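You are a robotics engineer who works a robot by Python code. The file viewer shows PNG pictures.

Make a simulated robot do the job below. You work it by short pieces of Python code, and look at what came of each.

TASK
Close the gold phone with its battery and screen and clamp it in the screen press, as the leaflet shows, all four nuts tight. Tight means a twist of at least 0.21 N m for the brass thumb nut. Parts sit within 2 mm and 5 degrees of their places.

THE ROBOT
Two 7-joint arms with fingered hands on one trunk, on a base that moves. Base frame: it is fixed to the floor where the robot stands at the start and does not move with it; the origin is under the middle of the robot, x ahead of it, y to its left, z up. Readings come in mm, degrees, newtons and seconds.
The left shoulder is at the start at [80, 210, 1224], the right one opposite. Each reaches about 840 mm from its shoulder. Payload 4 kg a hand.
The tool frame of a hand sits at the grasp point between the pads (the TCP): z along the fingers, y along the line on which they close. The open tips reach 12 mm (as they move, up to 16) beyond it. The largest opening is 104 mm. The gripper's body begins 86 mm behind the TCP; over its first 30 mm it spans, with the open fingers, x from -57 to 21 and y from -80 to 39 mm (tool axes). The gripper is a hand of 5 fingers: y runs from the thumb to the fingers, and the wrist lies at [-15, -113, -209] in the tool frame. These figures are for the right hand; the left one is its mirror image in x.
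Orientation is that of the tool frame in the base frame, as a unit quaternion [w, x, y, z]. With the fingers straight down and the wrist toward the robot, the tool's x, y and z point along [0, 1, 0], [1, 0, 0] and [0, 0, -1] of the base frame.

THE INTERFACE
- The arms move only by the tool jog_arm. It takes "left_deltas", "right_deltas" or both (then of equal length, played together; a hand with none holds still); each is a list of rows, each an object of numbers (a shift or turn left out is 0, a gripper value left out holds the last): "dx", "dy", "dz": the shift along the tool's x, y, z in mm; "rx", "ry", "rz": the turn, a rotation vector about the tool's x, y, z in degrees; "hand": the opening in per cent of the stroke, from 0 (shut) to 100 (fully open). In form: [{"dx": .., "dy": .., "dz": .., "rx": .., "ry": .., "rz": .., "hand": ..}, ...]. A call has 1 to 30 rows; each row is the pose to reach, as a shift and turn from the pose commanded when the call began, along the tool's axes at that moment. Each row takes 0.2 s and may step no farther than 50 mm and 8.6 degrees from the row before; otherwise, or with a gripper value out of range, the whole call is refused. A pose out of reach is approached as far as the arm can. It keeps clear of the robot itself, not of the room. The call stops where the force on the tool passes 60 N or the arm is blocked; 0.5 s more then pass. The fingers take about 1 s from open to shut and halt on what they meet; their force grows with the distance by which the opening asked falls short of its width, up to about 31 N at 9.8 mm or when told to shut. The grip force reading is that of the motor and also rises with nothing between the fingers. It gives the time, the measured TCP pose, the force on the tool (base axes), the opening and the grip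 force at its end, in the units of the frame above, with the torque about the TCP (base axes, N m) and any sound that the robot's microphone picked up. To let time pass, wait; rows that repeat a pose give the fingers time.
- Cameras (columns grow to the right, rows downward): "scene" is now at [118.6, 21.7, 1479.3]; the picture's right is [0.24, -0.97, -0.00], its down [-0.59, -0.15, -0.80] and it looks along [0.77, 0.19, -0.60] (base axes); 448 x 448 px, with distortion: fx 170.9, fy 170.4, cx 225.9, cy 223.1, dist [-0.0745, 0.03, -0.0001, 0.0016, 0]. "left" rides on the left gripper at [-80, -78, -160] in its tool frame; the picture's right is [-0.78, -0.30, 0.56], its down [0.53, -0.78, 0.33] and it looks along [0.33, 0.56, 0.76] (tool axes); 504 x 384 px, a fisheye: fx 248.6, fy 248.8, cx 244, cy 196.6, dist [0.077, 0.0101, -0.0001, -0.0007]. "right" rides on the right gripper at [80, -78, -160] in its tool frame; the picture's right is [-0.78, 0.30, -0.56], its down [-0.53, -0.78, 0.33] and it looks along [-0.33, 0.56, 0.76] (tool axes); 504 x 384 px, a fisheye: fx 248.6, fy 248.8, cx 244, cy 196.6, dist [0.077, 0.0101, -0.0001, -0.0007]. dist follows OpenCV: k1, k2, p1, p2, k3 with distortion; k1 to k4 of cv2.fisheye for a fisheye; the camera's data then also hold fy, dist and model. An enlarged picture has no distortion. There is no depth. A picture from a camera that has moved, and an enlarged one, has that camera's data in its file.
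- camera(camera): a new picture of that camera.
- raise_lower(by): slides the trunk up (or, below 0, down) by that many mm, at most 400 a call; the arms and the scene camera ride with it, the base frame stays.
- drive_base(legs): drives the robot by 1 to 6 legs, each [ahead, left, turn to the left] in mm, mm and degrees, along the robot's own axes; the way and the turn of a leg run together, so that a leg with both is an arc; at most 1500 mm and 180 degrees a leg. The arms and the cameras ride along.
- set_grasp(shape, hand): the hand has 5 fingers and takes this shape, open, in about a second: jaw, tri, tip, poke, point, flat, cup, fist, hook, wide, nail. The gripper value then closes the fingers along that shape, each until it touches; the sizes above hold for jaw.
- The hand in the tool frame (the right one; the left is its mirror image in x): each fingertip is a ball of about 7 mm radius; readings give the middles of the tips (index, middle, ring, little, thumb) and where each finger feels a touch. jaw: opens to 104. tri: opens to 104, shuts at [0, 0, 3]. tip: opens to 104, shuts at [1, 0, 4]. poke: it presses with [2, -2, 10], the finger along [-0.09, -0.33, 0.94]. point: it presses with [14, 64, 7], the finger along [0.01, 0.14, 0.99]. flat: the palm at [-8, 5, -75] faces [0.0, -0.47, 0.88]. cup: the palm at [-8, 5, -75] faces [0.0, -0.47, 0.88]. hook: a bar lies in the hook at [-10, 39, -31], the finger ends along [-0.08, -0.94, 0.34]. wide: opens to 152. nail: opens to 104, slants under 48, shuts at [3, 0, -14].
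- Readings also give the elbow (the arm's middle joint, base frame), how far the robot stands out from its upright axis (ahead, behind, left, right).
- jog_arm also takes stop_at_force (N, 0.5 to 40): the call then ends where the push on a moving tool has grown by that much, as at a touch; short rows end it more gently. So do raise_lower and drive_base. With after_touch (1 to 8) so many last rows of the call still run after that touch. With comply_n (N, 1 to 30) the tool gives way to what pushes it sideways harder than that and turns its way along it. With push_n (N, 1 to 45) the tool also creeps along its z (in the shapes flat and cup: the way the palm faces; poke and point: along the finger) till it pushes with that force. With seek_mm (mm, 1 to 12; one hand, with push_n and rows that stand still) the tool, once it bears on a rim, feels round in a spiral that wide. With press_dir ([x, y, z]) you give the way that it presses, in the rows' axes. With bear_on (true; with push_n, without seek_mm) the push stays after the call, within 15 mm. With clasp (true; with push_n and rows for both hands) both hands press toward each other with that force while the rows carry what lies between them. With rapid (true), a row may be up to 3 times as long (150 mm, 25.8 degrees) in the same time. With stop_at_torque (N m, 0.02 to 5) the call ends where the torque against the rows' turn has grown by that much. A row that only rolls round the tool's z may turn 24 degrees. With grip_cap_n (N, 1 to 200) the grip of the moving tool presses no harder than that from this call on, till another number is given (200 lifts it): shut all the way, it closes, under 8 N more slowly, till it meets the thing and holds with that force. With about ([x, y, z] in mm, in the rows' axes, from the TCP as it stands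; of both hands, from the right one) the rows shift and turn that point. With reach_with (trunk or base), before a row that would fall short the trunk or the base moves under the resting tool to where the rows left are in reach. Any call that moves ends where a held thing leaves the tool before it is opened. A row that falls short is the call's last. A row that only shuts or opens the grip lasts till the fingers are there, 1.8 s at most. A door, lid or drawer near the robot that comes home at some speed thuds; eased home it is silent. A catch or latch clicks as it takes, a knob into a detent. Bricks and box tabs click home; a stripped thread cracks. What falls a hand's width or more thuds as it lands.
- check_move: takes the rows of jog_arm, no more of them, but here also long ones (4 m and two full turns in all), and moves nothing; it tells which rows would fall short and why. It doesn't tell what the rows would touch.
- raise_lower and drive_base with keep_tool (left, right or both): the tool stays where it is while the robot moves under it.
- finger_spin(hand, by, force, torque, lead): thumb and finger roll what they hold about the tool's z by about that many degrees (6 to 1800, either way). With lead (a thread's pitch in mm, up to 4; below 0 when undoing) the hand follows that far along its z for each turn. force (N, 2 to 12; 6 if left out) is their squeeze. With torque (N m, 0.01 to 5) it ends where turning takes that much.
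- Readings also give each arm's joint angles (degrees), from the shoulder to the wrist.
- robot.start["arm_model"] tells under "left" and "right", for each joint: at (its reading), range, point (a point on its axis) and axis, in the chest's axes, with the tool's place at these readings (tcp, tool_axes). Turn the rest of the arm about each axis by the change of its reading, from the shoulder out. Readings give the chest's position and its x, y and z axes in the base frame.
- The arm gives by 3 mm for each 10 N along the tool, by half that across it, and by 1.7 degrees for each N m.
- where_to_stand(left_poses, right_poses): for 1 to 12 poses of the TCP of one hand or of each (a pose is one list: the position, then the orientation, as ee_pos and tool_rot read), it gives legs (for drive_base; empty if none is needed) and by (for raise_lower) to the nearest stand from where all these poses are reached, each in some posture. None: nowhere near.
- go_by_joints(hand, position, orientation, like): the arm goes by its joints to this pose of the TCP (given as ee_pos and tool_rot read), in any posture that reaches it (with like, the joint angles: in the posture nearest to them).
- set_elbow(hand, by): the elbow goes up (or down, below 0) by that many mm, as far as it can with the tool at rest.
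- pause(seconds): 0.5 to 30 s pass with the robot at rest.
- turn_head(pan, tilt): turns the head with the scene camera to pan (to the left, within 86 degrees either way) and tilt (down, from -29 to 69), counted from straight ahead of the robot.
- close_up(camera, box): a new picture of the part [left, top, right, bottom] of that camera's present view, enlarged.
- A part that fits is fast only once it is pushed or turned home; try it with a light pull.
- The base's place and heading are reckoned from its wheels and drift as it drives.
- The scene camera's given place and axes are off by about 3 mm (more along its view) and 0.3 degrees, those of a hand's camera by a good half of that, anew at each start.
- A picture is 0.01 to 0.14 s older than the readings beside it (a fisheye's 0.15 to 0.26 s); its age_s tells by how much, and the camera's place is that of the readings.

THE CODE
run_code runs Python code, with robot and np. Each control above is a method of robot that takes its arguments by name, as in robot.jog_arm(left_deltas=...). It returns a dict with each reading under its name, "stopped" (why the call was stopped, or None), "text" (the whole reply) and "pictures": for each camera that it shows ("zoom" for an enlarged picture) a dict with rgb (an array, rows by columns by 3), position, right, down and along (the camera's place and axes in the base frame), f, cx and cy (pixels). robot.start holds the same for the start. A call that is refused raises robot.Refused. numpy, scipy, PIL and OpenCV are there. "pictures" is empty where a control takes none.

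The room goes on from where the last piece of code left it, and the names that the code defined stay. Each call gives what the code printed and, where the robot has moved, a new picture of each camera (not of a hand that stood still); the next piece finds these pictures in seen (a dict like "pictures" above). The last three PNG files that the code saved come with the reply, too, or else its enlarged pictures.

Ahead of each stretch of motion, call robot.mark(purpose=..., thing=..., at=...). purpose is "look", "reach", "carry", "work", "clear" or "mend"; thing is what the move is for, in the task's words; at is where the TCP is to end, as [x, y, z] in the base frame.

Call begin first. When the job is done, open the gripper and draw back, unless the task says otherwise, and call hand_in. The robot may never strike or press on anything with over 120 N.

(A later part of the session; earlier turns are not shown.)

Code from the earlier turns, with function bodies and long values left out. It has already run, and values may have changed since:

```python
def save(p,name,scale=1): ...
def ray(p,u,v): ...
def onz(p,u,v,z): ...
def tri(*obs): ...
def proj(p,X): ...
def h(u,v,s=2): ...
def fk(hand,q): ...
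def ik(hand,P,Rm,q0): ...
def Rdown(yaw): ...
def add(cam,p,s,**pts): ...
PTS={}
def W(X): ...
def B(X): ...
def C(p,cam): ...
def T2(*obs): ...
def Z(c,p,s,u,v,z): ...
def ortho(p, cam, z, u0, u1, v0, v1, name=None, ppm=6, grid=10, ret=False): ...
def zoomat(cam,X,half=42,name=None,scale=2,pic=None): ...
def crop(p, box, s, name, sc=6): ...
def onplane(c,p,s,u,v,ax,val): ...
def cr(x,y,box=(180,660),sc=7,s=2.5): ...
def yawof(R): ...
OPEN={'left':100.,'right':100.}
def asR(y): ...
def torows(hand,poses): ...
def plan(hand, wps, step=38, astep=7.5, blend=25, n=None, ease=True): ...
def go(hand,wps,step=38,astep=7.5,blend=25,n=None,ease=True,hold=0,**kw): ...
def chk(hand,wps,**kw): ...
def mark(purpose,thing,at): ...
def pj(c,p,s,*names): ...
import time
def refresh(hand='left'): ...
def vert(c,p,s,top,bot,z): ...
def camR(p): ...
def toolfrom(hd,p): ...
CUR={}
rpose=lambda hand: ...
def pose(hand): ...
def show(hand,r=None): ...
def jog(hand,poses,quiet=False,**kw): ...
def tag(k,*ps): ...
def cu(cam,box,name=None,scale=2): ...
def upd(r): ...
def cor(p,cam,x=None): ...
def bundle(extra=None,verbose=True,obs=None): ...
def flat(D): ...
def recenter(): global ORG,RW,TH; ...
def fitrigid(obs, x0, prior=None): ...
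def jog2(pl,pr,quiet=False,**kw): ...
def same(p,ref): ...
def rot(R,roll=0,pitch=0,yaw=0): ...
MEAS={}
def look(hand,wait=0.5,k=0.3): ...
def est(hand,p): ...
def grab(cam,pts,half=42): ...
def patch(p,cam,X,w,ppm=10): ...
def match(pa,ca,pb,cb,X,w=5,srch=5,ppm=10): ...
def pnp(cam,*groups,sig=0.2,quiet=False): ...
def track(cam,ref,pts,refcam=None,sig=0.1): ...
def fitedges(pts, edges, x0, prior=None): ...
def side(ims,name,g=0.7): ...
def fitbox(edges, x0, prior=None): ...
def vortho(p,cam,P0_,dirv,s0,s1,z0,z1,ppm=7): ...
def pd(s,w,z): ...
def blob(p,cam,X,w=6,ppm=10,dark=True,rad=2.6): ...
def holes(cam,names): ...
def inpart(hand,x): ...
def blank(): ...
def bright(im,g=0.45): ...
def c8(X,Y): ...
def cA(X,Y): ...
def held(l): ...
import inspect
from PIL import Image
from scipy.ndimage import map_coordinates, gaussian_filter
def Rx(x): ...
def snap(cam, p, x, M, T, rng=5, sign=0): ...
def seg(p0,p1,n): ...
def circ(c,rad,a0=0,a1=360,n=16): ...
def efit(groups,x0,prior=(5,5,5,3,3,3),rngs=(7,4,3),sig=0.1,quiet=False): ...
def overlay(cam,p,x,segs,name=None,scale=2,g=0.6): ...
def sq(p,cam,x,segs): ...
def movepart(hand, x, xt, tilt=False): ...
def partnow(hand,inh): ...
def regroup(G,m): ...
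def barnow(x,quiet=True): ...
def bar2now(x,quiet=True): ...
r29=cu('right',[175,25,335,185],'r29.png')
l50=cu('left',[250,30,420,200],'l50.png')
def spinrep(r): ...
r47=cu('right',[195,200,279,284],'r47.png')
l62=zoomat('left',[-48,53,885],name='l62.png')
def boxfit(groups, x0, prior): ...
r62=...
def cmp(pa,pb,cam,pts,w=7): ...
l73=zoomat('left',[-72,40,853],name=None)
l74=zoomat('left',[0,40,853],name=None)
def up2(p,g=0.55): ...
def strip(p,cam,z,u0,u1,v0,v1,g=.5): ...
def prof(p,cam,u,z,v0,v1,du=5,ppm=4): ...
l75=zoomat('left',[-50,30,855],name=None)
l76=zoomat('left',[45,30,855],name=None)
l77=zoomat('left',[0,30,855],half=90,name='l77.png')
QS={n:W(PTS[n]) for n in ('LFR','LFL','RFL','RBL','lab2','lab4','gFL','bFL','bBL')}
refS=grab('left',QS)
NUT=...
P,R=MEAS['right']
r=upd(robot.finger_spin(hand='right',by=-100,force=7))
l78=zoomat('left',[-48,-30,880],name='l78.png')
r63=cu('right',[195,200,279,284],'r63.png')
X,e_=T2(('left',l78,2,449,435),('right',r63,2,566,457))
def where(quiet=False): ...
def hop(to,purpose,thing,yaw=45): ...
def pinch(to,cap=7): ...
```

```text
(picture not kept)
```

```python
r=pinch('FL')
r=upd(robot.finger_spin(hand='right',by=-220,force=7)); CUR.pop('right',None); spinrep(r)
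time.sleep(.4); NUT['FL'][2]=888.8
g=where()
r64=cu('right',[195,200,279,284],'r64.png')
track('left',refS,QS)
l79=zoomat('left',[-48,45,870],name='l79.png')
```

```text
right read [-45.84  52.64 886.7 ] yaw 44.81 [ 0.35 -0.1 ] gap 23.3 grip 6.4 F [ 1.02  0.31 -0.1 ] T [ 0.03 -0.03  0.  ] t 431.2
   right_mean force: [0.85, 0.46, 0.32]
   right_fingertips: [[-0.6, 18.2, 5.0], [-8.2, -3.6, -51.0], [-25.2, -7.2, -59.3], [-35.2, -8.6, -65.1], [0.2, -20.3, 3.7]]
   right_touch: [[1.2, 13.9, 4.2], -, -, -, [1.5, -13.8, 2.7]]
['time_s: 445.8', 'right_ee_pos: [747.2, 216.0, 886.8]', 'right_force: [-0.5, -0.4, 0.2]', 'right_wrist_torque: [-0.02, 0.04, -0.01]', 'right_finger_gap: 34.2', 'right_grasp_force: 0.1', 'right_fingertips: [[1.8, 22.6, 4.2], [-9.0, -1.9, -42.7], [-24.4, -6.8, -51.6], [-35.4, -8.1, -59.5], [-1.6, -24.1, 3.6]]', 'fingers rolled: -219.0', 'strokes: 7']
[('FR', 49), ('FL', 27), ('BL', 22), ('LFR', 62), ('LFL', 91)]
right pnp [ 0.59 -0.48  0.74  0.03 -0.04 -0.06] res [0.02 0.26 1.3  0.09 0.02]
right est [-47.9   52.79 887.99] yaw 44.83 aim [-46.19  52.58 886.8 ]
[('LFR', 1.0), ('LFL', 1.0), ('RFL', 1.0), ('RBL', 1.0), ('lab2', 1.0), ('lab4', 0.99), ('gFL', 1.0), ('bFL', 0.98), ('bBL', 0.93), ('k', 0.99)]
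left pnp [ 0.28 -0.49 -0.41  0.01  0.09 -0.  ] res [0.12 0.04 0.06 0.07 0.04 0.03 0.05 0.05 0.08 0.11]
left est [-11.83 252.2  894.59] yaw -80.09 aim [-12. 252. 893.]
at 446 s; pictures: scene, right, r64.png, l79.png
```

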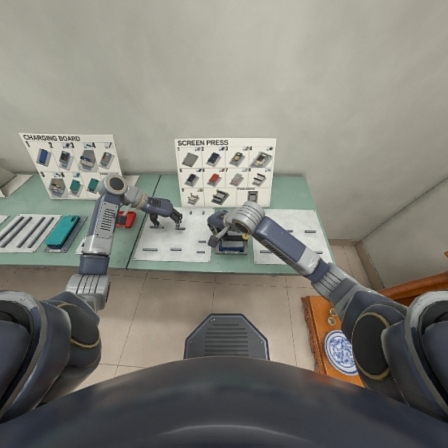

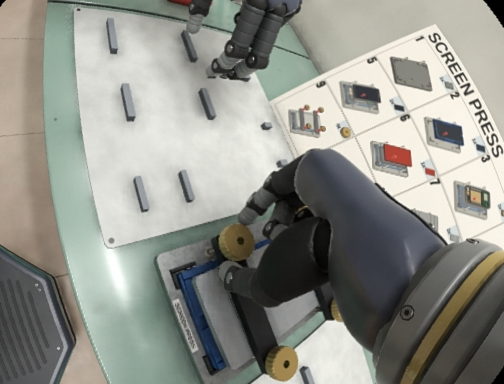

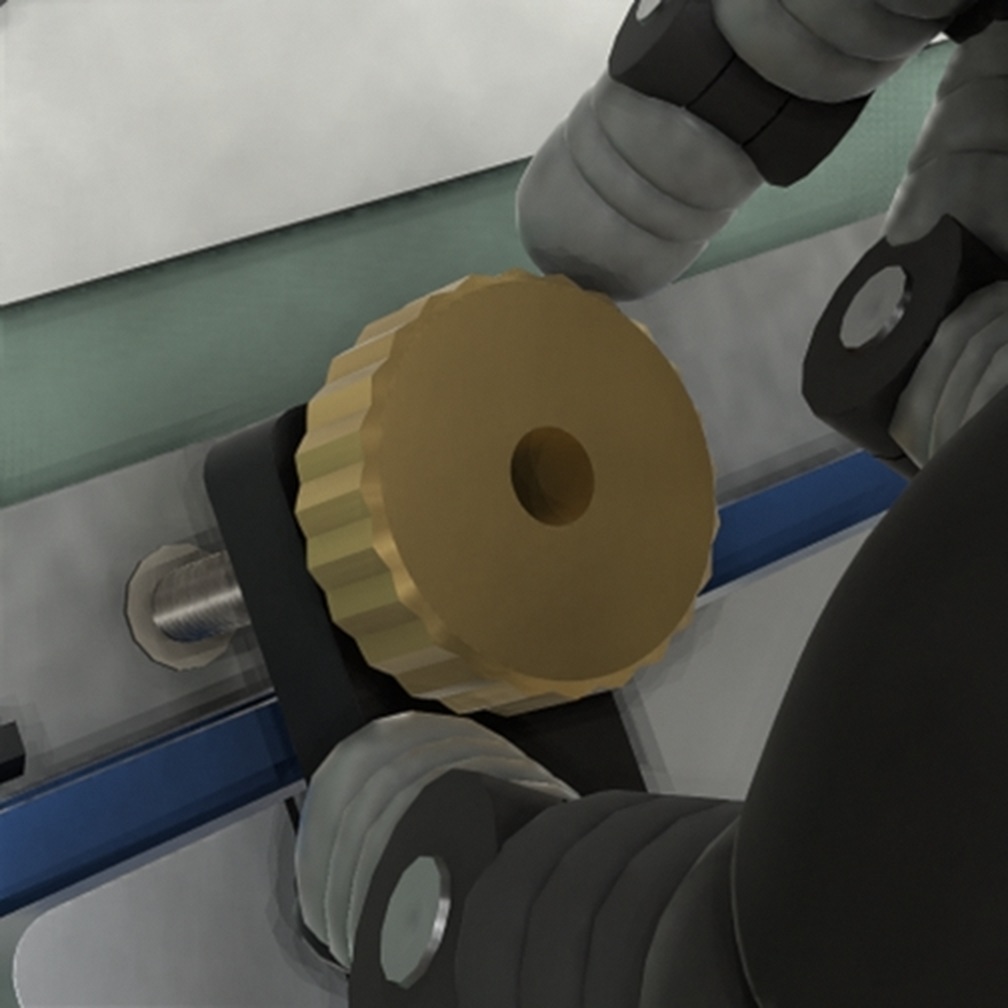

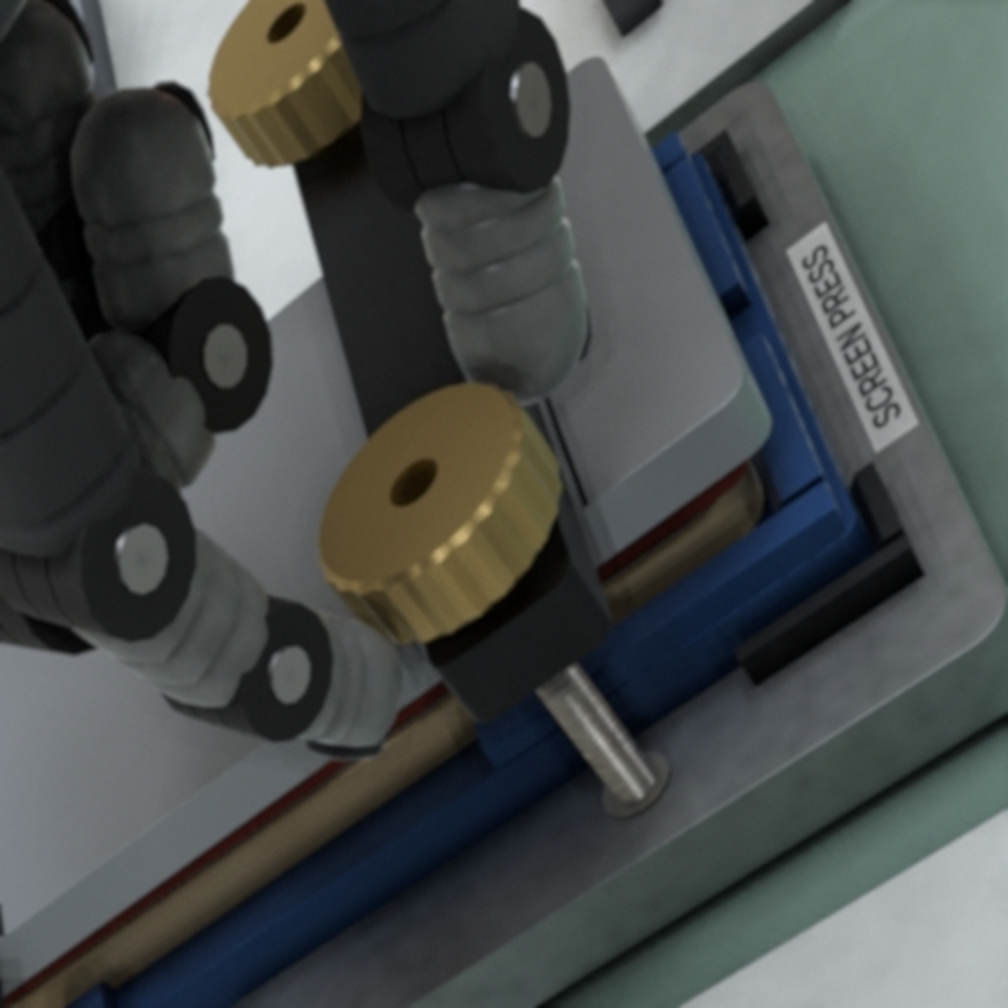

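```python
X,e_=T2(('left',l79,2,414,482),('right',r64,2,552,476)); print('FL',X,e_); NUT['FL'][2]=X[2]
nt=hop('BL','mend','far left thumb nut, eased to re-centre the red pad')
if np.abs(nt[:2]).max()<3.5 and -3<nt[2]<6:
    r=pinch('BL')
    r=upd(robot.finger_spin(hand='right',by=-180,force=7)); CUR.pop('right',None); spinrep(r)
    time.sleep(.4); NUT['BL'][2]=888.8
    g=where()
r65=cu('right',[195,200,279,284],'r65.png')
track('left',refS,QS)
l80=zoomat('left',[48,45,870],name='l80.png')
```

```text
FL [-48.1   53.16 889.47] [0.17, 0.17]
right read [ 47.6   53.17 890.1 ] yaw 44.95 [-0.12  0.22] gap 39.7 grip 0.0 F [0.13 0.05 0.5 ] T [-0.01 -0.02 -0.01] t 447.8
   right_mean force: [0.14, 0.21, -0.25]
   right_fingertips: [[0.5, 27.6, 4.0], [-9.4, -3.5, -46.4], [-24.4, -7.0, -54.9], [-35.8, -7.2, -60.7], [0.8, -27.9, 3.5]]
[('FL', 45), ('BL', 25), ('BR', 46), ('RBL', 108), ('LFL', 101)]
right pnp [ 1.57  0.03 -0.16  0.07 -0.06 -0.05] res [2.16 0.42 0.07 0.08 0.03]
right est [ 47.1   52.38 890.29] yaw 45.02 aim [ 48.05  53.   890.5 ]
nut in tool [-0.24  1.12  1.98]
right read [ 49.32  54.81 886.6 ] yaw 44.95 [-0.12  0.22] gap 24.4 grip 6.9 F [-0.36  1.15  0.4 ] T [0.02 0.04 0.02] t 449.5
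   right_mean force: [0.17, 0.35, 0.04]
   right_fingertips: [[-0.1, 17.7, 3.7], [-9.9, -4.1, -49.9], [-25.4, -6.6, -58.7], [-36.3, -7.6, -64.3], [-0.3, -19.6, 2.9]]
   right_touch: [[0.3, 12.9, 4.0], -, -, -, [1.2, -15.3, 3.6]]
['time_s: 454.4', 'right_ee_pos: [833.2, 256.7, 886.7]', 'right_force: [-0.8, 0.3, 0.0]', 'right_wrist_torque: [0.0, 0.0, -0.01]', 'right_finger_gap: 25.9', 'right_grasp_force: 0.0', 'right_fingertips: [[9.8, 20.6, 3.9], [-9.2, -3.0, -42.4], [-24.2, -7.0, -51.0], [-35.1, -8.1, -58.3], [-10.5, -21.5, 3.1]]', 'fingers rolled: -70.0', 'strokes: 2', 'stopped: it turns too hard, or the strokes slip, at about 0.12 N m']
[('FL', 42), ('BL', 24), ('BR', 48), ('RBL', 115)]
right pnp [-0.13  0.52 -1.03  0.08 -0.17 -0.07] res [1.25 1.2  0.23 0.05]
right est [ 47.08  53.52 888.7 ] yaw 45.08 aim [ 48.93  54.44 886.7 ]
[('LFR', 1.0), ('LFL', 1.0), ('RFL', 1.0), ('RBL', 1.0), ('lab2', 1.0), ('lab4', 1.0), ('gFL', 1.0), ('bFL', 0.98), ('bBL', 0.99), ('k', 1.0)]
left pnp [ 0.24 -0.52 -0.48  0.02  0.09 -0.  ] res [0.04 0.04 0.06 0.05 0.03 0.05 0.08 0.03 0.04 0.18]
left est [-11.82 252.27 894.57] yaw -80.09 aim [-12. 252. 893.]
at 455 s; pictures: scene, right, r65.png, l80.png
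```

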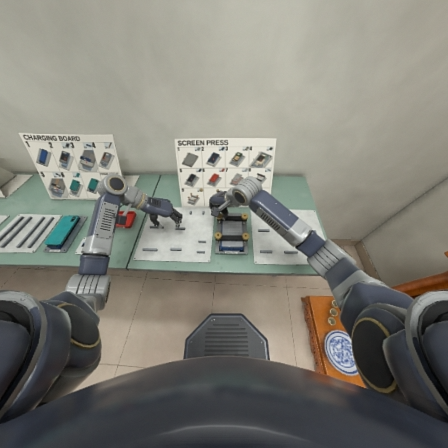

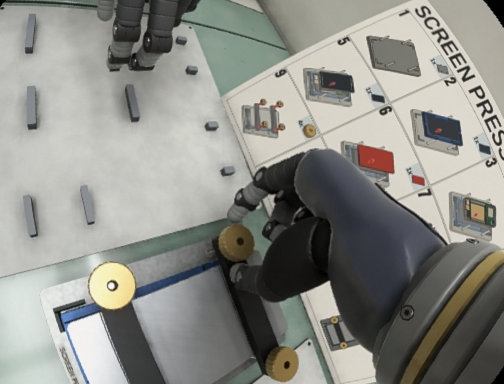

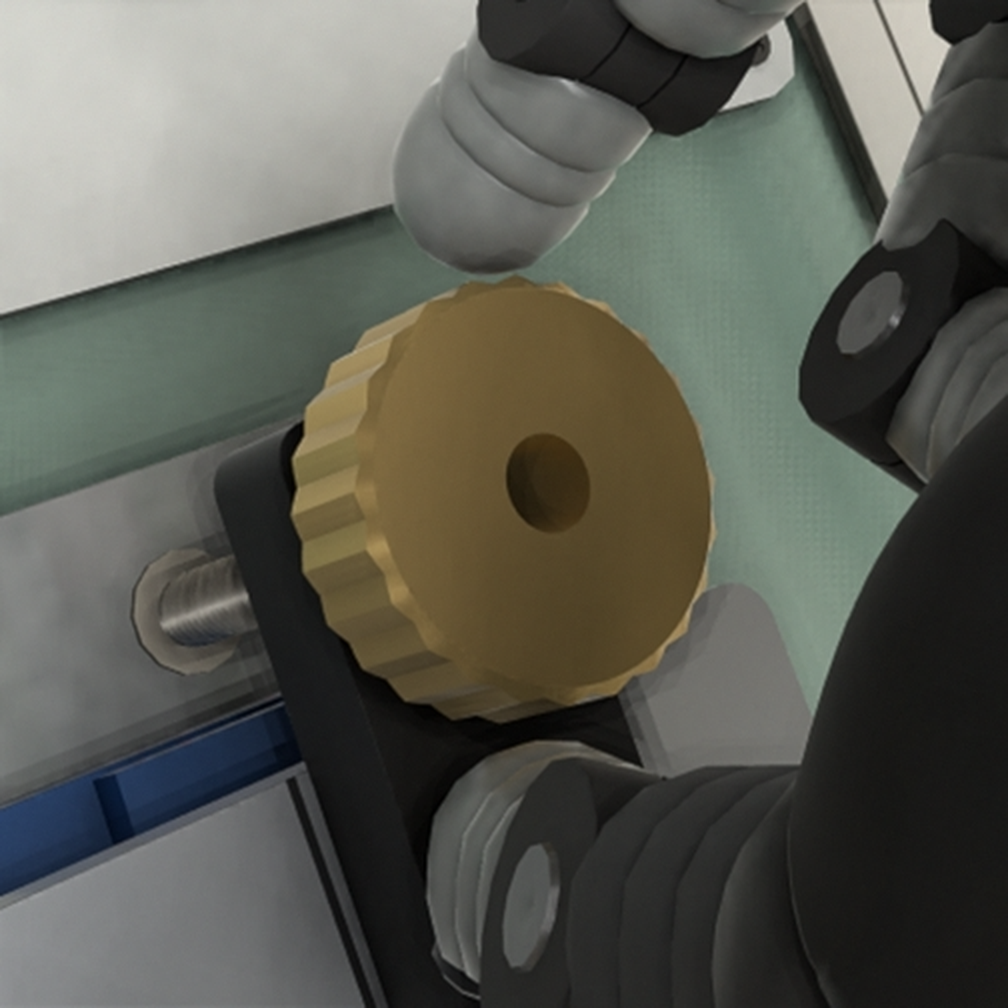

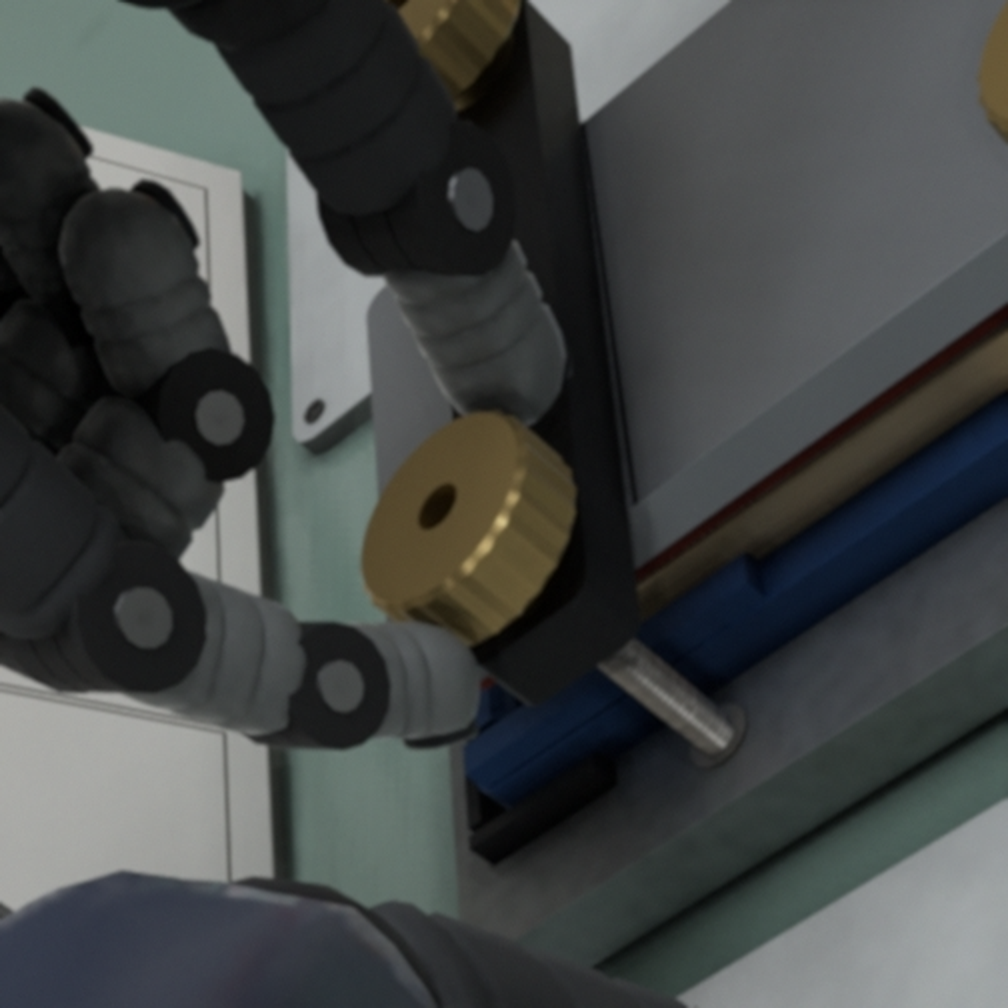

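```python
X,e_=T2(('left',l80,2,437,507),('right',r65,2,548,482)); print('BL',X,e_)
print('BL by left ray',vert('left',l80,2,437,507,48.05,53.0) if False else onplane('left',l80,2,437,507,1,53.0),'before',onplane('left',l76,2,361,500,1,53.0))
print('FL by left ray',onplane('left',l79,2,414,482,1,53.0),'before',onplane('left',l75,2,399,461,1,53.0))
print('FR by left ray',onplane('left',l78,2,449,435,1,-53.0),'before',onplane('left',l77,2,563,223,1,-53.0))
P,R=pose('right')
r=jog('right',[(P,R,0)]*2,grip_cap_n=12)
```

```text
BL [ 47.69  53.57 888.8 ] [0.06, 0.06]
BL by left ray [ 48.07  53.   888.46] before [ 47.97  53.   888.2 ]
FL by left ray [-48.19  53.   889.26] before [-48.01  53.   888.32]
FR by left ray [-47.92 -53.   888.76] before [-48.18 -53.   888.88]
right read [ 51.02  52.73 887.6 ] yaw 44.93 [-0.12  0.22] gap 23.0 grip 12.1 F [ 0.84 -3.01 -0.8 ] T [-0.02 -0.    0.01] t 456.0
   right_mean force: [0.51, -0.65, -0.1]
   right_fingertips: [[0.6, 18.5, 4.5], [-7.6, -3.6, -54.4], [-25.3, -6.8, -63.1], [-36.0, -7.7, -67.6], [0.0, -18.8, 2.6]]
   right_touch: [[0.8, 14.1, 4.3], -, -, -, [0.9, -14.0, 2.9]]
at 456 s; pictures: scene, right
```

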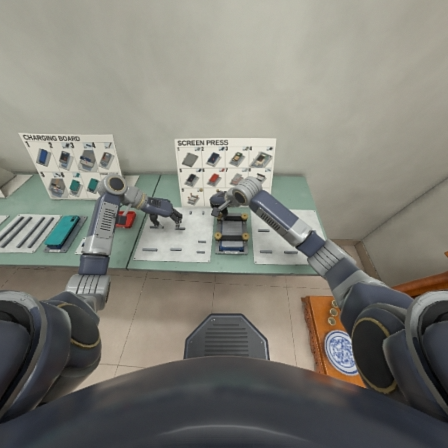

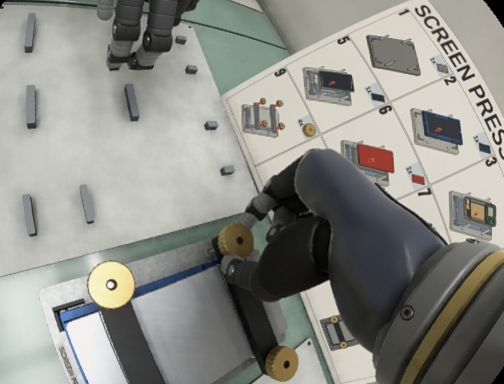

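```python
r=upd(robot.finger_spin(hand='right',by=-120,force=12)); CUR.pop('right',None); spinrep(r)
time.sleep(.4); NUT['BL'][2]=888.9
g=where()
track('left',refS,QS)
l81=zoomat('left',[48,45,870],name='l81.png')
```

```text
['time_s: 466.8', 'right_ee_pos: [833.9, 255.1, 886.4]', 'right_force: [-0.8, -0.2, 0.2]', 'right_wrist_torque: [0.0, 0.02, 0.0]', 'right_finger_gap: 34.0', 'right_grasp_force: 0.1', 'right_fingertips: [[1.3, 22.7, 3.7], [-8.0, -2.9, -47.3], [-24.5, -7.5, -56.1], [-35.8, -8.3, -62.6], [-0.7, -22.1, 3.4]]', 'fingers rolled: -125.0', 'strokes: 5']
[('FL', 45), ('BL', 23), ('BR', 42), ('RBL', 111)]
right pnp [-0.16  0.5  -1.08  0.1  -0.17 -0.07] res [1.22 0.99 0.26 0.05]
right est [ 46.95  53.47 888.53] yaw 45.10 aim [ 48.92  52.69 886.4 ]
[('LFR', 1.0), ('LFL', 1.0), ('RFL', 1.0), ('RBL', 1.0), ('lab2', 1.0), ('lab4', 1.0), ('gFL', 1.0), ('bFL', 0.98), ('bBL', 0.99), ('k', 1.0)]
left pnp [ 0.32 -0.41 -0.56  0.02  0.08  0.  ] res [0.05 0.04 0.06 0.06 0.03 0.06 0.09 0.03 0.04 0.13]
left est [-11.91 252.32 894.55] yaw -80.09 aim [-12. 252. 893.]
at 467 s; pictures: scene, right, l81.png
```

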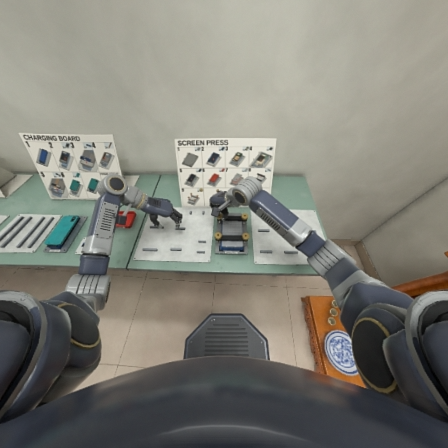

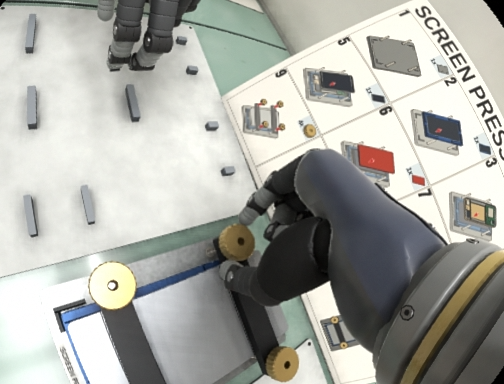

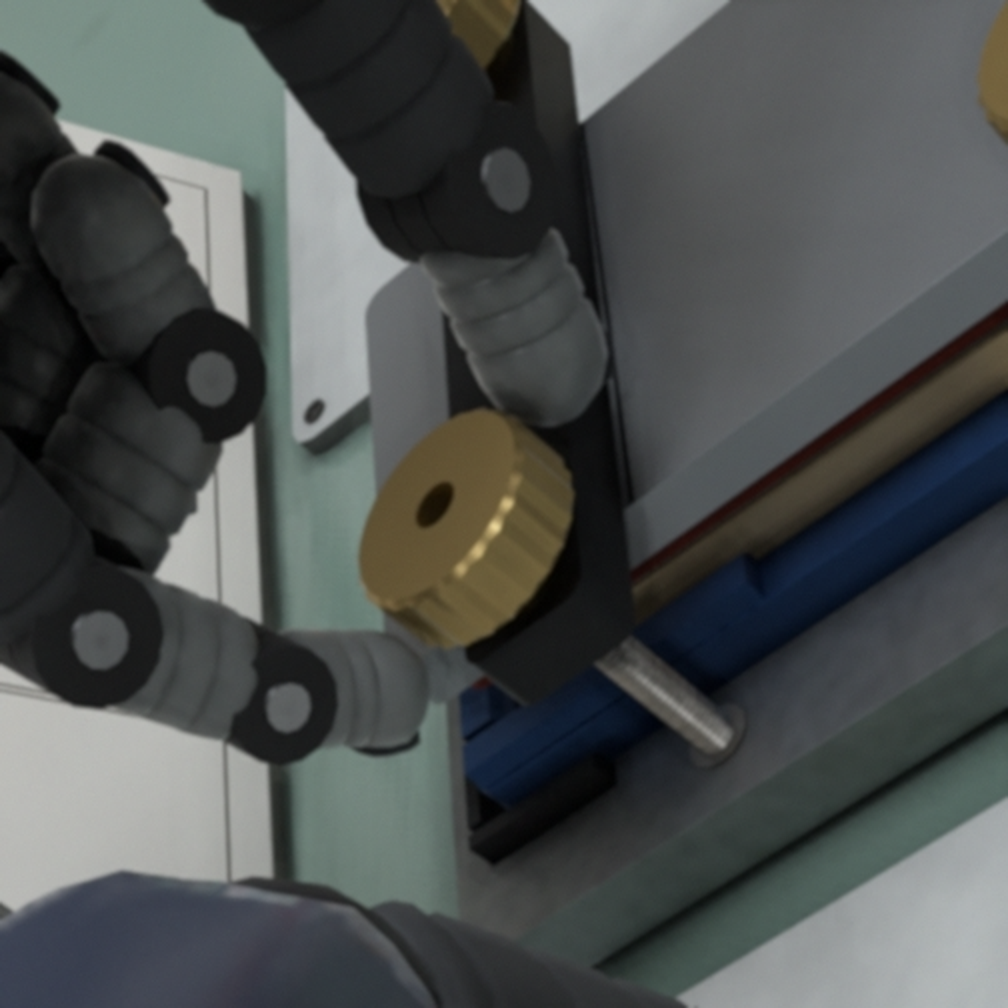

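```python
print('BL by left ray',onplane('left',l81,2,434,505,1,53.0))
nt=hop('BR','mend','far right thumb nut, eased to re-centre the red pad')
if np.abs(nt[:2]).max()<3.5 and -3<nt[2]<6:
    r=pinch('BR',cap=10)
    r=upd(robot.finger_spin(hand='right',by=-100,force=10)); CUR.pop('right',None); spinrep(r)
    time.sleep(.4); NUT['BR'][2]=888.9
    g=where()
r66=cu('right',[195,200,279,284],'r66.png')
track('left',refS,QS)
l82=zoomat('left',[48,-20,875],name='l82.png')
l83=zoomat('left',[-50,30,855],name=None); l84=zoomat('left',[45,30,855],name=None)
def edges(pa,pb):
    out=[]
    for nm,p_,u in (('near',pa,-63),('mid',pa,-5),('far',pb,30)):
        vs,c_=prof(p_,'left',u,851.0,28,50,du=3,ppm=10); vs=vs[::-1]; c_=gaussian_filter(c_[::-1],(2,0))
        red=(c_[:,0]+3)/(c_[:,1]+3); i=red.argmax(); hm=(red[i]+1.12)/2
        j=i
        while red[j]>hm: j+=1
        gry=c_[:,2]; top=np.median(gry[max(0,i-45):max(5,i-30)]); k=i
        while k>0 and gry[k]<(top+gry[i])/2: k-=1
        blue=(c_[:,2]+3)/(c_[:,0]+3); m=j+20
        while m<len(vs)-1 and blue[m]<1.4: m+=1
        out.append((nm,round(vs[k],2),round(vs[j],2),round(vs[m],2)))
    print('plate edge, pad edge, mould edge',out)
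edges(l75,l76); edges(l83,l84)
```

```text
BL by left ray [ 48.07  53.   888.89]
right read [ 49.44 -53.46 887.8 ] yaw 44.95 [0.2  0.28] gap 41.5 grip 0.0 F [-0.97 -0.44  0.4 ] T [-0.02 -0.04  0.  ] t 469.1
   right_mean force: [-0.19, 0.43, -0.06]
   right_fingertips: [[-0.2, 27.1, 4.2], [-8.6, -4.9, -47.3], [-24.5, -7.3, -56.3], [-35.8, -8.3, -62.6], [-0.8, -27.5, 3.3]]
[('FR', 39), ('FL', 89), ('BL', 48), ('BR', 26), ('LBR', 106)]
right pnp [ 1.51  0.33 -0.39 -0.11 -0.15  0.04] res [2.28 0.15 0.09 0.11 0.14]
right est [ 48.43 -55.01 888.98] yaw 44.91 aim [ 48.05 -53.1  890.5 ]
nut in tool [1.62 1.08 0.49]
right read [ 48.24 -52.7  888.4 ] yaw 44.95 [0.2  0.28] gap 21.5 grip 9.8 F [-1.19 -1.44 -0.1 ] T [ 0.02 -0.01  0.  ] t 471.3
   right_mean force: [-0.56, -1.38, 0.09]
   right_fingertips: [[1.4, 17.9, 3.6], [-9.5, -4.1, -53.9], [-25.0, -7.3, -61.9], [-35.4, -6.7, -68.4], [-0.1, -19.1, 3.6]]
   right_touch: [[1.2, 12.7, 4.0], -, -, -, [0.3, -14.7, 2.8]]
['time_s: 478.2', 'right_ee_pos: [876.6, 159.1, 888.5]', 'right_force: [-0.3, 0.0, -0.4]', 'right_wrist_torque: [-0.03, 0.03, 0.0]', 'right_finger_gap: 30.3', 'right_grasp_force: 0.0', 'right_fingertips: [[2.6, 21.2, 4.4], [-9.7, -3.0, -46.7], [-25.2, -8.0, -54.7], [-35.7, -8.6, -62.3], [-1.8, -24.0, 4.6]]', 'fingers rolled: -98.0', 'strokes: 3']
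[('FR', 40), ('FL', 83), ('BL', 49), ('BR', 26), ('LBR', 104)]
right pnp [ 1.09 -0.11 -0.68 -0.07 -0.22  0.1 ] res [2.33 0.13 0.09 0.12 0.15]
right est [ 48.18 -52.83 889.75] yaw 44.92 aim [ 48.5  -52.38 888.5 ]
[('LFR', 1.0), ('LFL', 1.0), ('RFL', 1.0), ('RBL', 1.0), ('lab2', 1.0), ('lab4', 1.0), ('gFL', 1.0), ('bFL', 1.0), ('bBL', 0.99), ('k', 1.0)]
left pnp [-0.05  0.92  0.07  0.05 -0.    0.02] res [0.07 0.06 0.11 0.04 0.13 0.09 0.1  0.02 0.09 0.09]
left est [-10.97 252.26 894.13] yaw -80.09 aim [-12. 252. 893.]
plate edge, pad edge, mould edge [('near', np.float64(32.55), np.float64(35.35), np.float64(43.95)), ('mid', np.float64(33.55), np.float64(36.05), np.float64(47.55)), ('far', np.float64(33.95), np.float64(36.25), np.float64(44.55))]
plate edge, pad edge, mould edge [('near', np.float64(31.95), np.float64(34.95), np.float64(43.85)), ('mid', np.float64(32.65), np.float64(35.35), np.float64(47.25)), ('far', np.float64(33.25), np.float64(35.65), np.float64(44.65))]
at 478 s; pictures: scene, right, r66.png, l82.png
```

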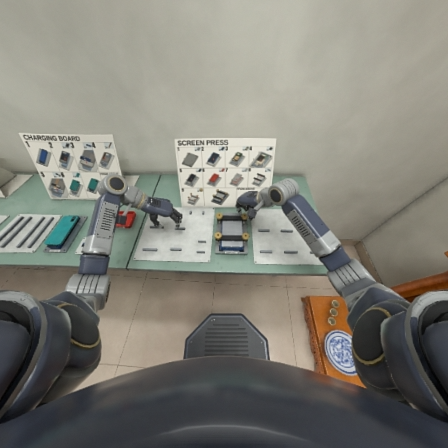

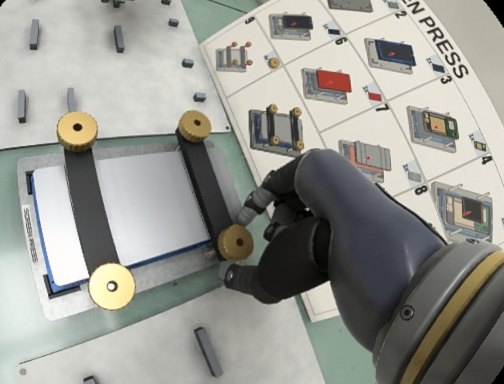

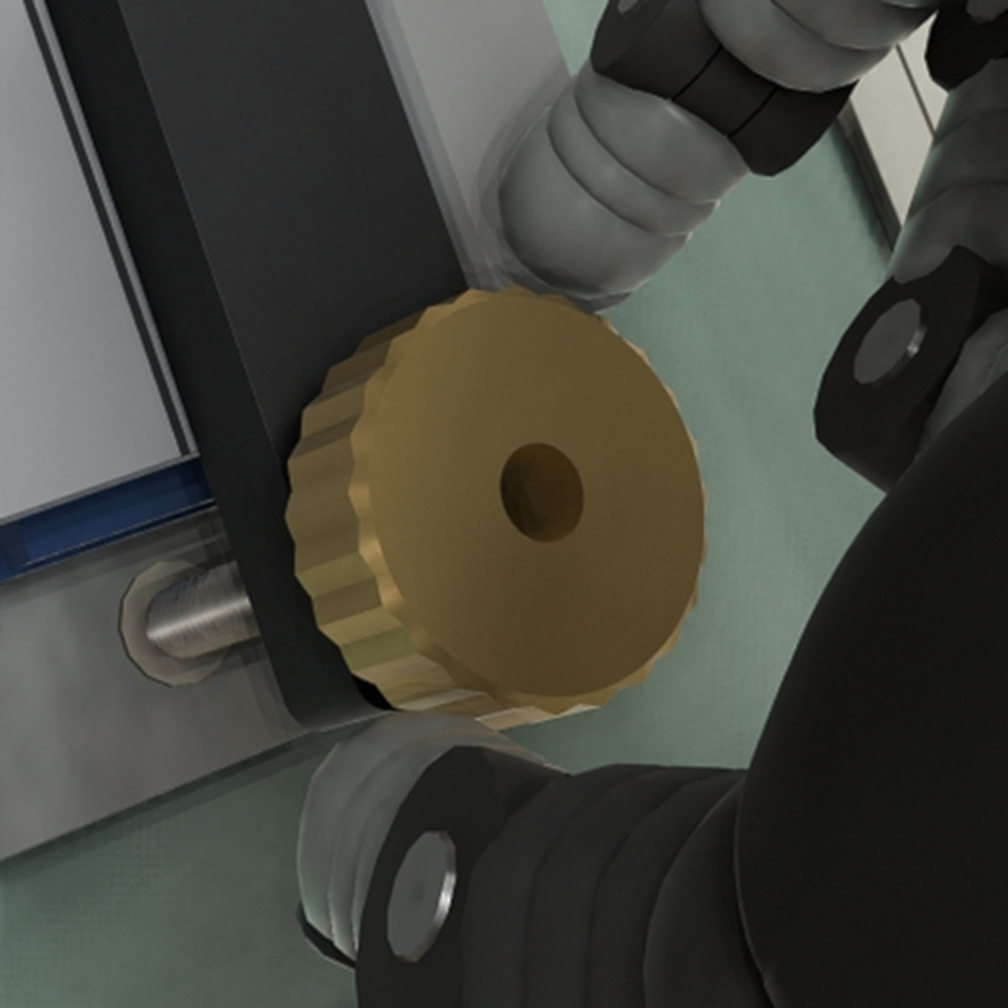

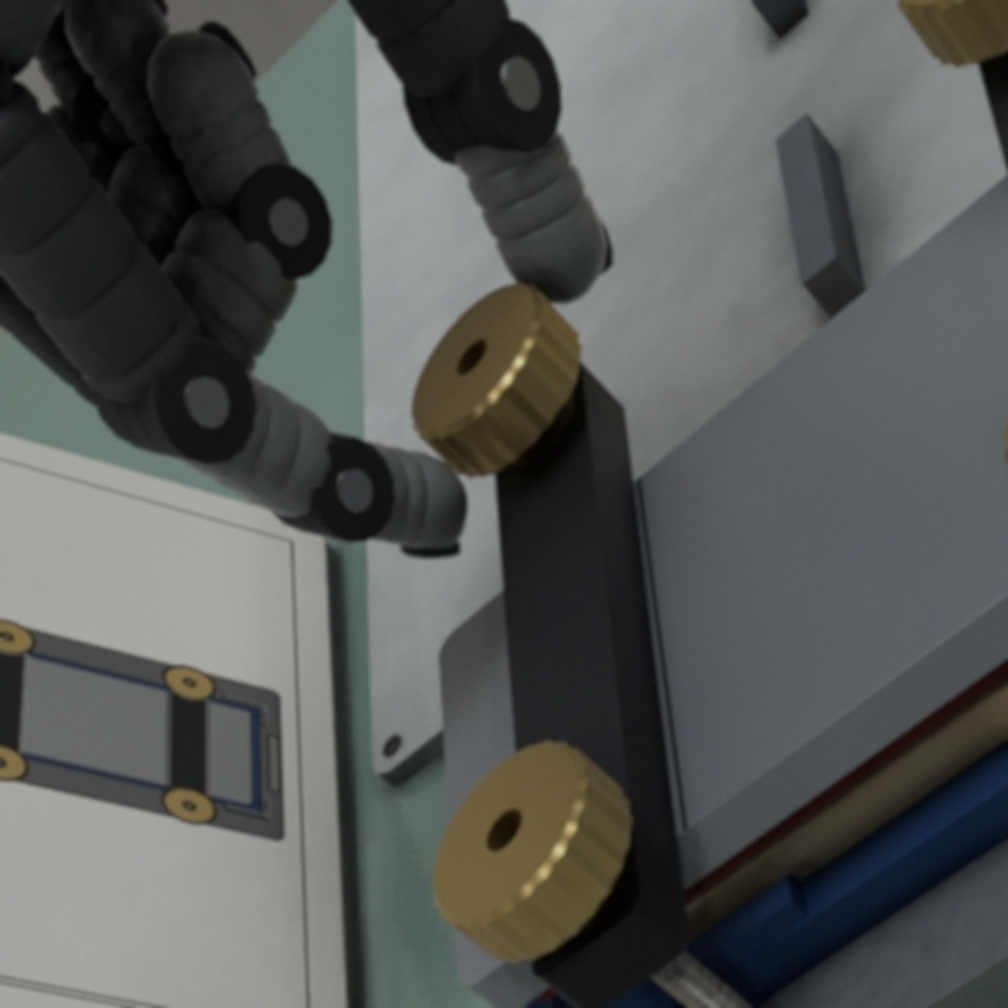

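```python
print('BR by left ray',onplane('left',l82,2,472,356,1,-53.0))
P,R=pose('right'); OPEN['right']=31
RP=rot(Rdown(90),roll=38); TB=np.array([0,-28.5,3.0])
tcp=lambda Bc: np.array(Bc,float)-RP@TB
wps=[(np.r_[P[:2],914],R,40),(tcp([-10,-76,892]),RP,42),(tcp([-10,-59,855]),RP,42)]
c_=robot.check_move(right_deltas=torows('right',plan('right',wps,step=24,blend=12)))['text']; print(c_[:300]); assert 'every row is in reach' in c_
mark('mend','red pad, pushed back to the middle',tcp([-10,-44.5,850.4]))
r=go('right',wps,step=24,blend=12,hold=2)
time.sleep(.4)
pr_=robot.camera(camera='right')['pictures']['right']
r67=zoomat('right',[-10,-45,852],name='r67.png')
r68=zoomat('right',[-30,-30,860],half=130,name='r68.png')
s22=cu('scene',[195,200,269,274],'s22.png')
```

```text
BR by left ray [ 47.9  -53.   889.26]
every row is in reach
right fingertips at the last pose, as now bent (base frame): [[808.0, 166.0, 884.0], [840.0, 125.0, 909.0], [858.0, 123.0, 912.0], [870.0, 124.0, 918.0], [827.0, 135.0, 856.0]]
right read [ -8.68 -38.84 873.2 ] yaw 90.30 [ 0.06 35.23] gap 43.6 grip 0.1 F [-0.56 -0.52  0.7 ] T [-0.   -0.01  0.03] t 481.1
   right_mean force: [-0.18, -0.35, 0.23]
   right_fingertips: [[0.0, 29.0, 4.0], [-9.7, -3.0, -46.7], [-25.9, -7.1, -54.4], [-35.7, -8.6, -62.3], [0.0, -29.6, 3.1]]
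at 481 s; pictures: scene, right, r67.png, r68.png, s22.png
```

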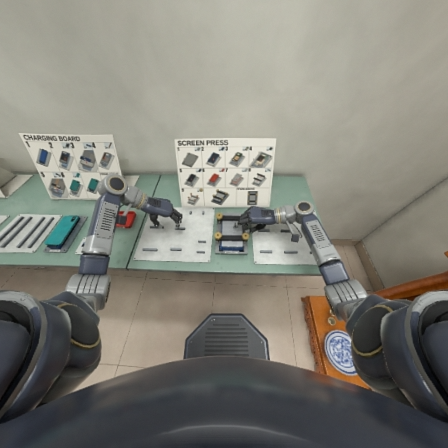

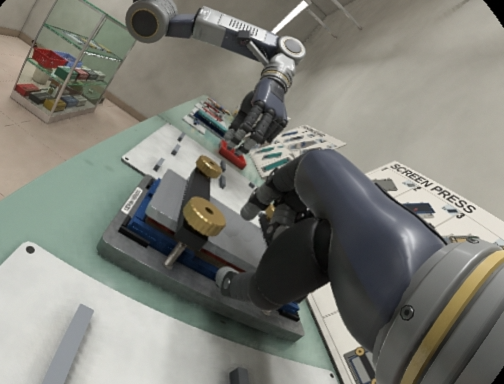

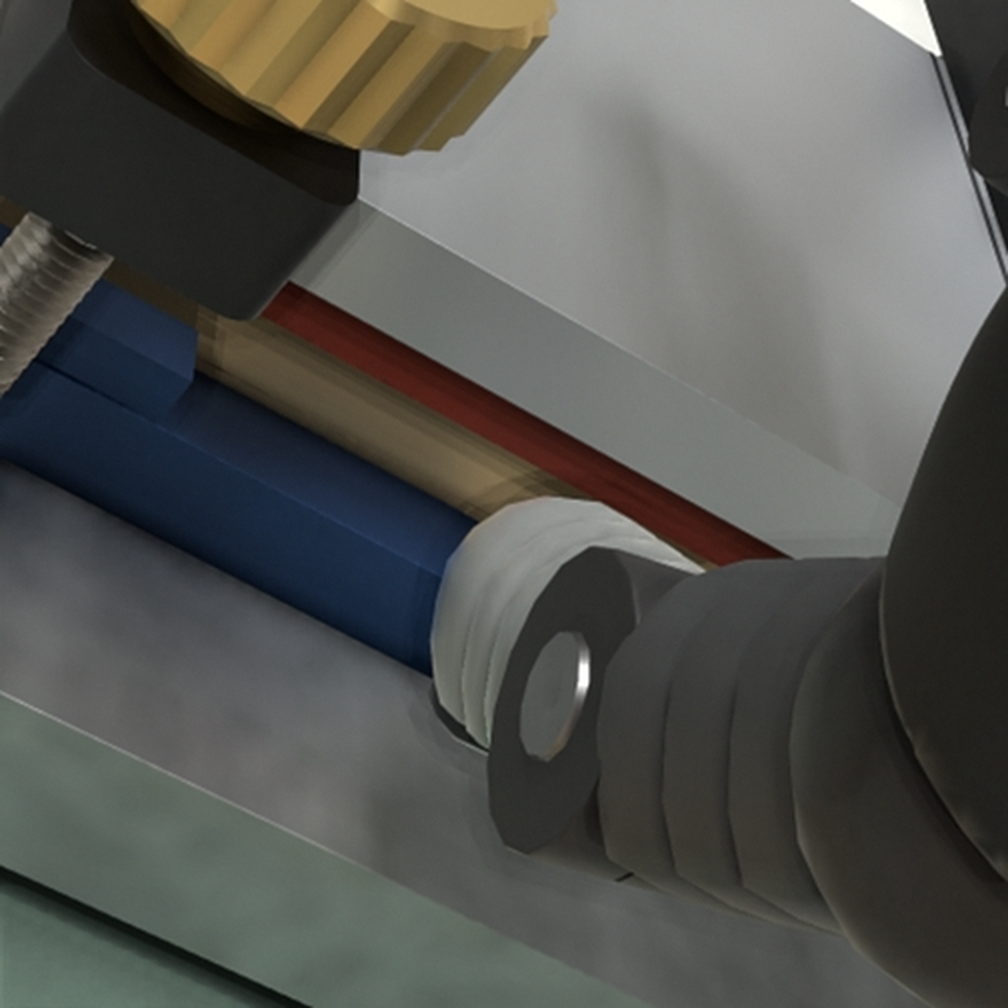

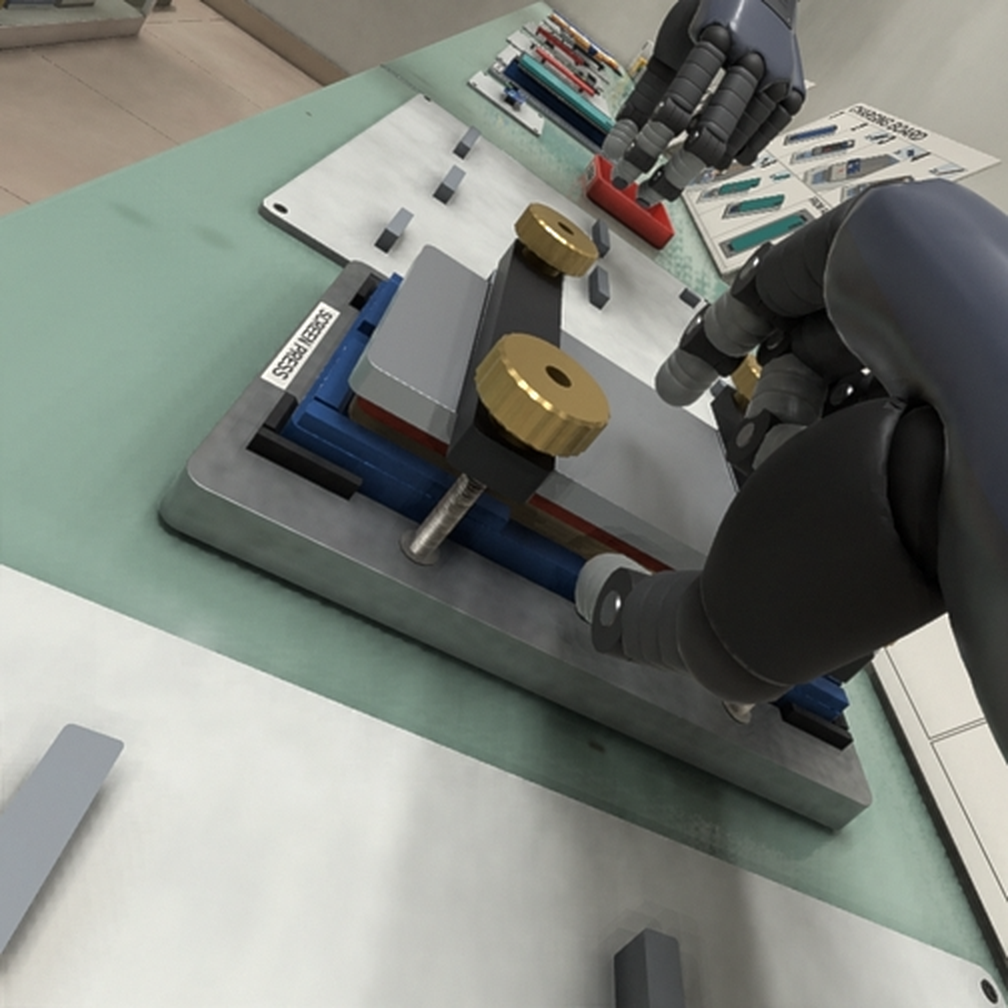

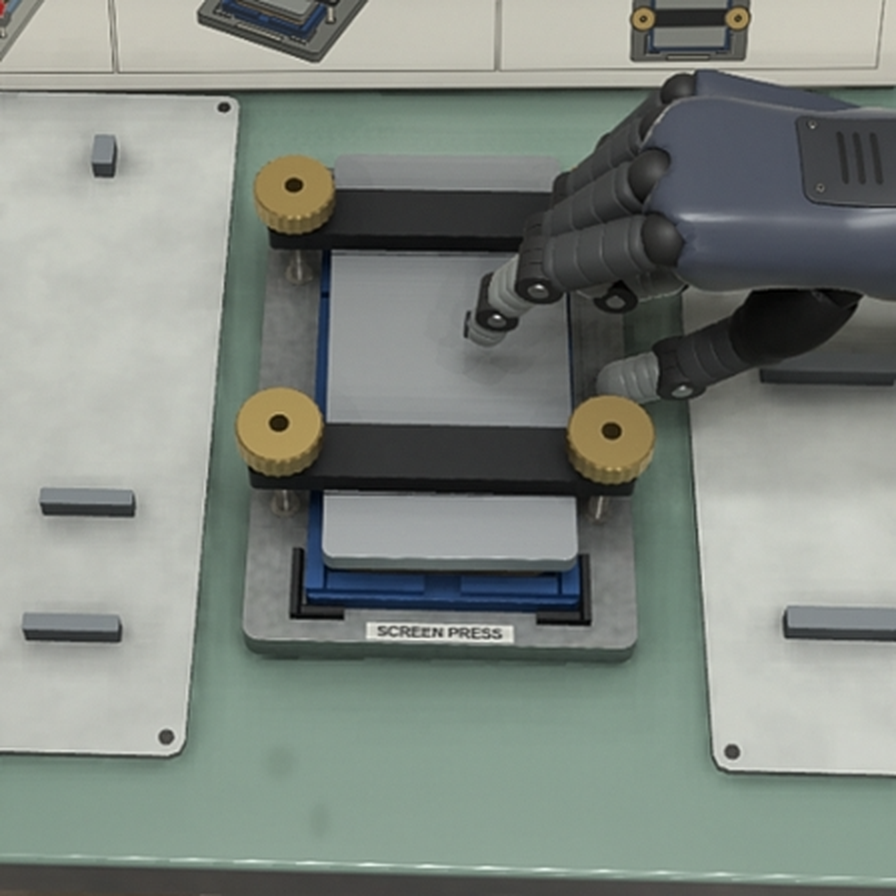

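```python
import inspect
NUT['BR'][2]=889.2; NUT['FL'][2]=889.4
for k in NUT: PTS['N'+k]=B(NUT[k])
pnp('right',(r68,2,{'NFR':(559,376),'NFL':(566,229),'bFR':(421,547),'LFR':(280,208),'RBL':(990,990),'gFR':(251,448),'lab1':(277,389),'lab2':(262,376),'lab3':(339,311),'lab4':(323,301),'sp1':(596,746)}),rp=.3)
P,R=est('right',r68)
print('ball',P+R@np.array([0,-29.6,3.1]))
print(R, RP)
from PIL import Image
Image.fromarray(r67['rgb']).save('a.png'); Image.fromarray(r68['rgb']).save('b.png'); Image.fromarray(s22['rgb']).save('c.png')
```

```text
right pnp [-0.02  0.77  1.16  0.11  0.1  -0.08] res [0.06 0.21 0.45 0.07 0.1  1.67 1.71 0.02 0.24 0.29 0.4 ]
right est [ -9.59 -38.41 874.09] yaw 90.28 aim [-10.   -38.39 874.91]
ball [ -9.47 -59.86 853.46]
[[-1.   -0.    0.  ]
 [-0.    0.79  0.61]
 [-0.    0.61 -0.79]] [[-1.    0.    0.  ]
 [ 0.    0.79  0.62]
 [ 0.    0.62 -0.79]]
at 481 s; pictures: a.png, b.png, c.png
```

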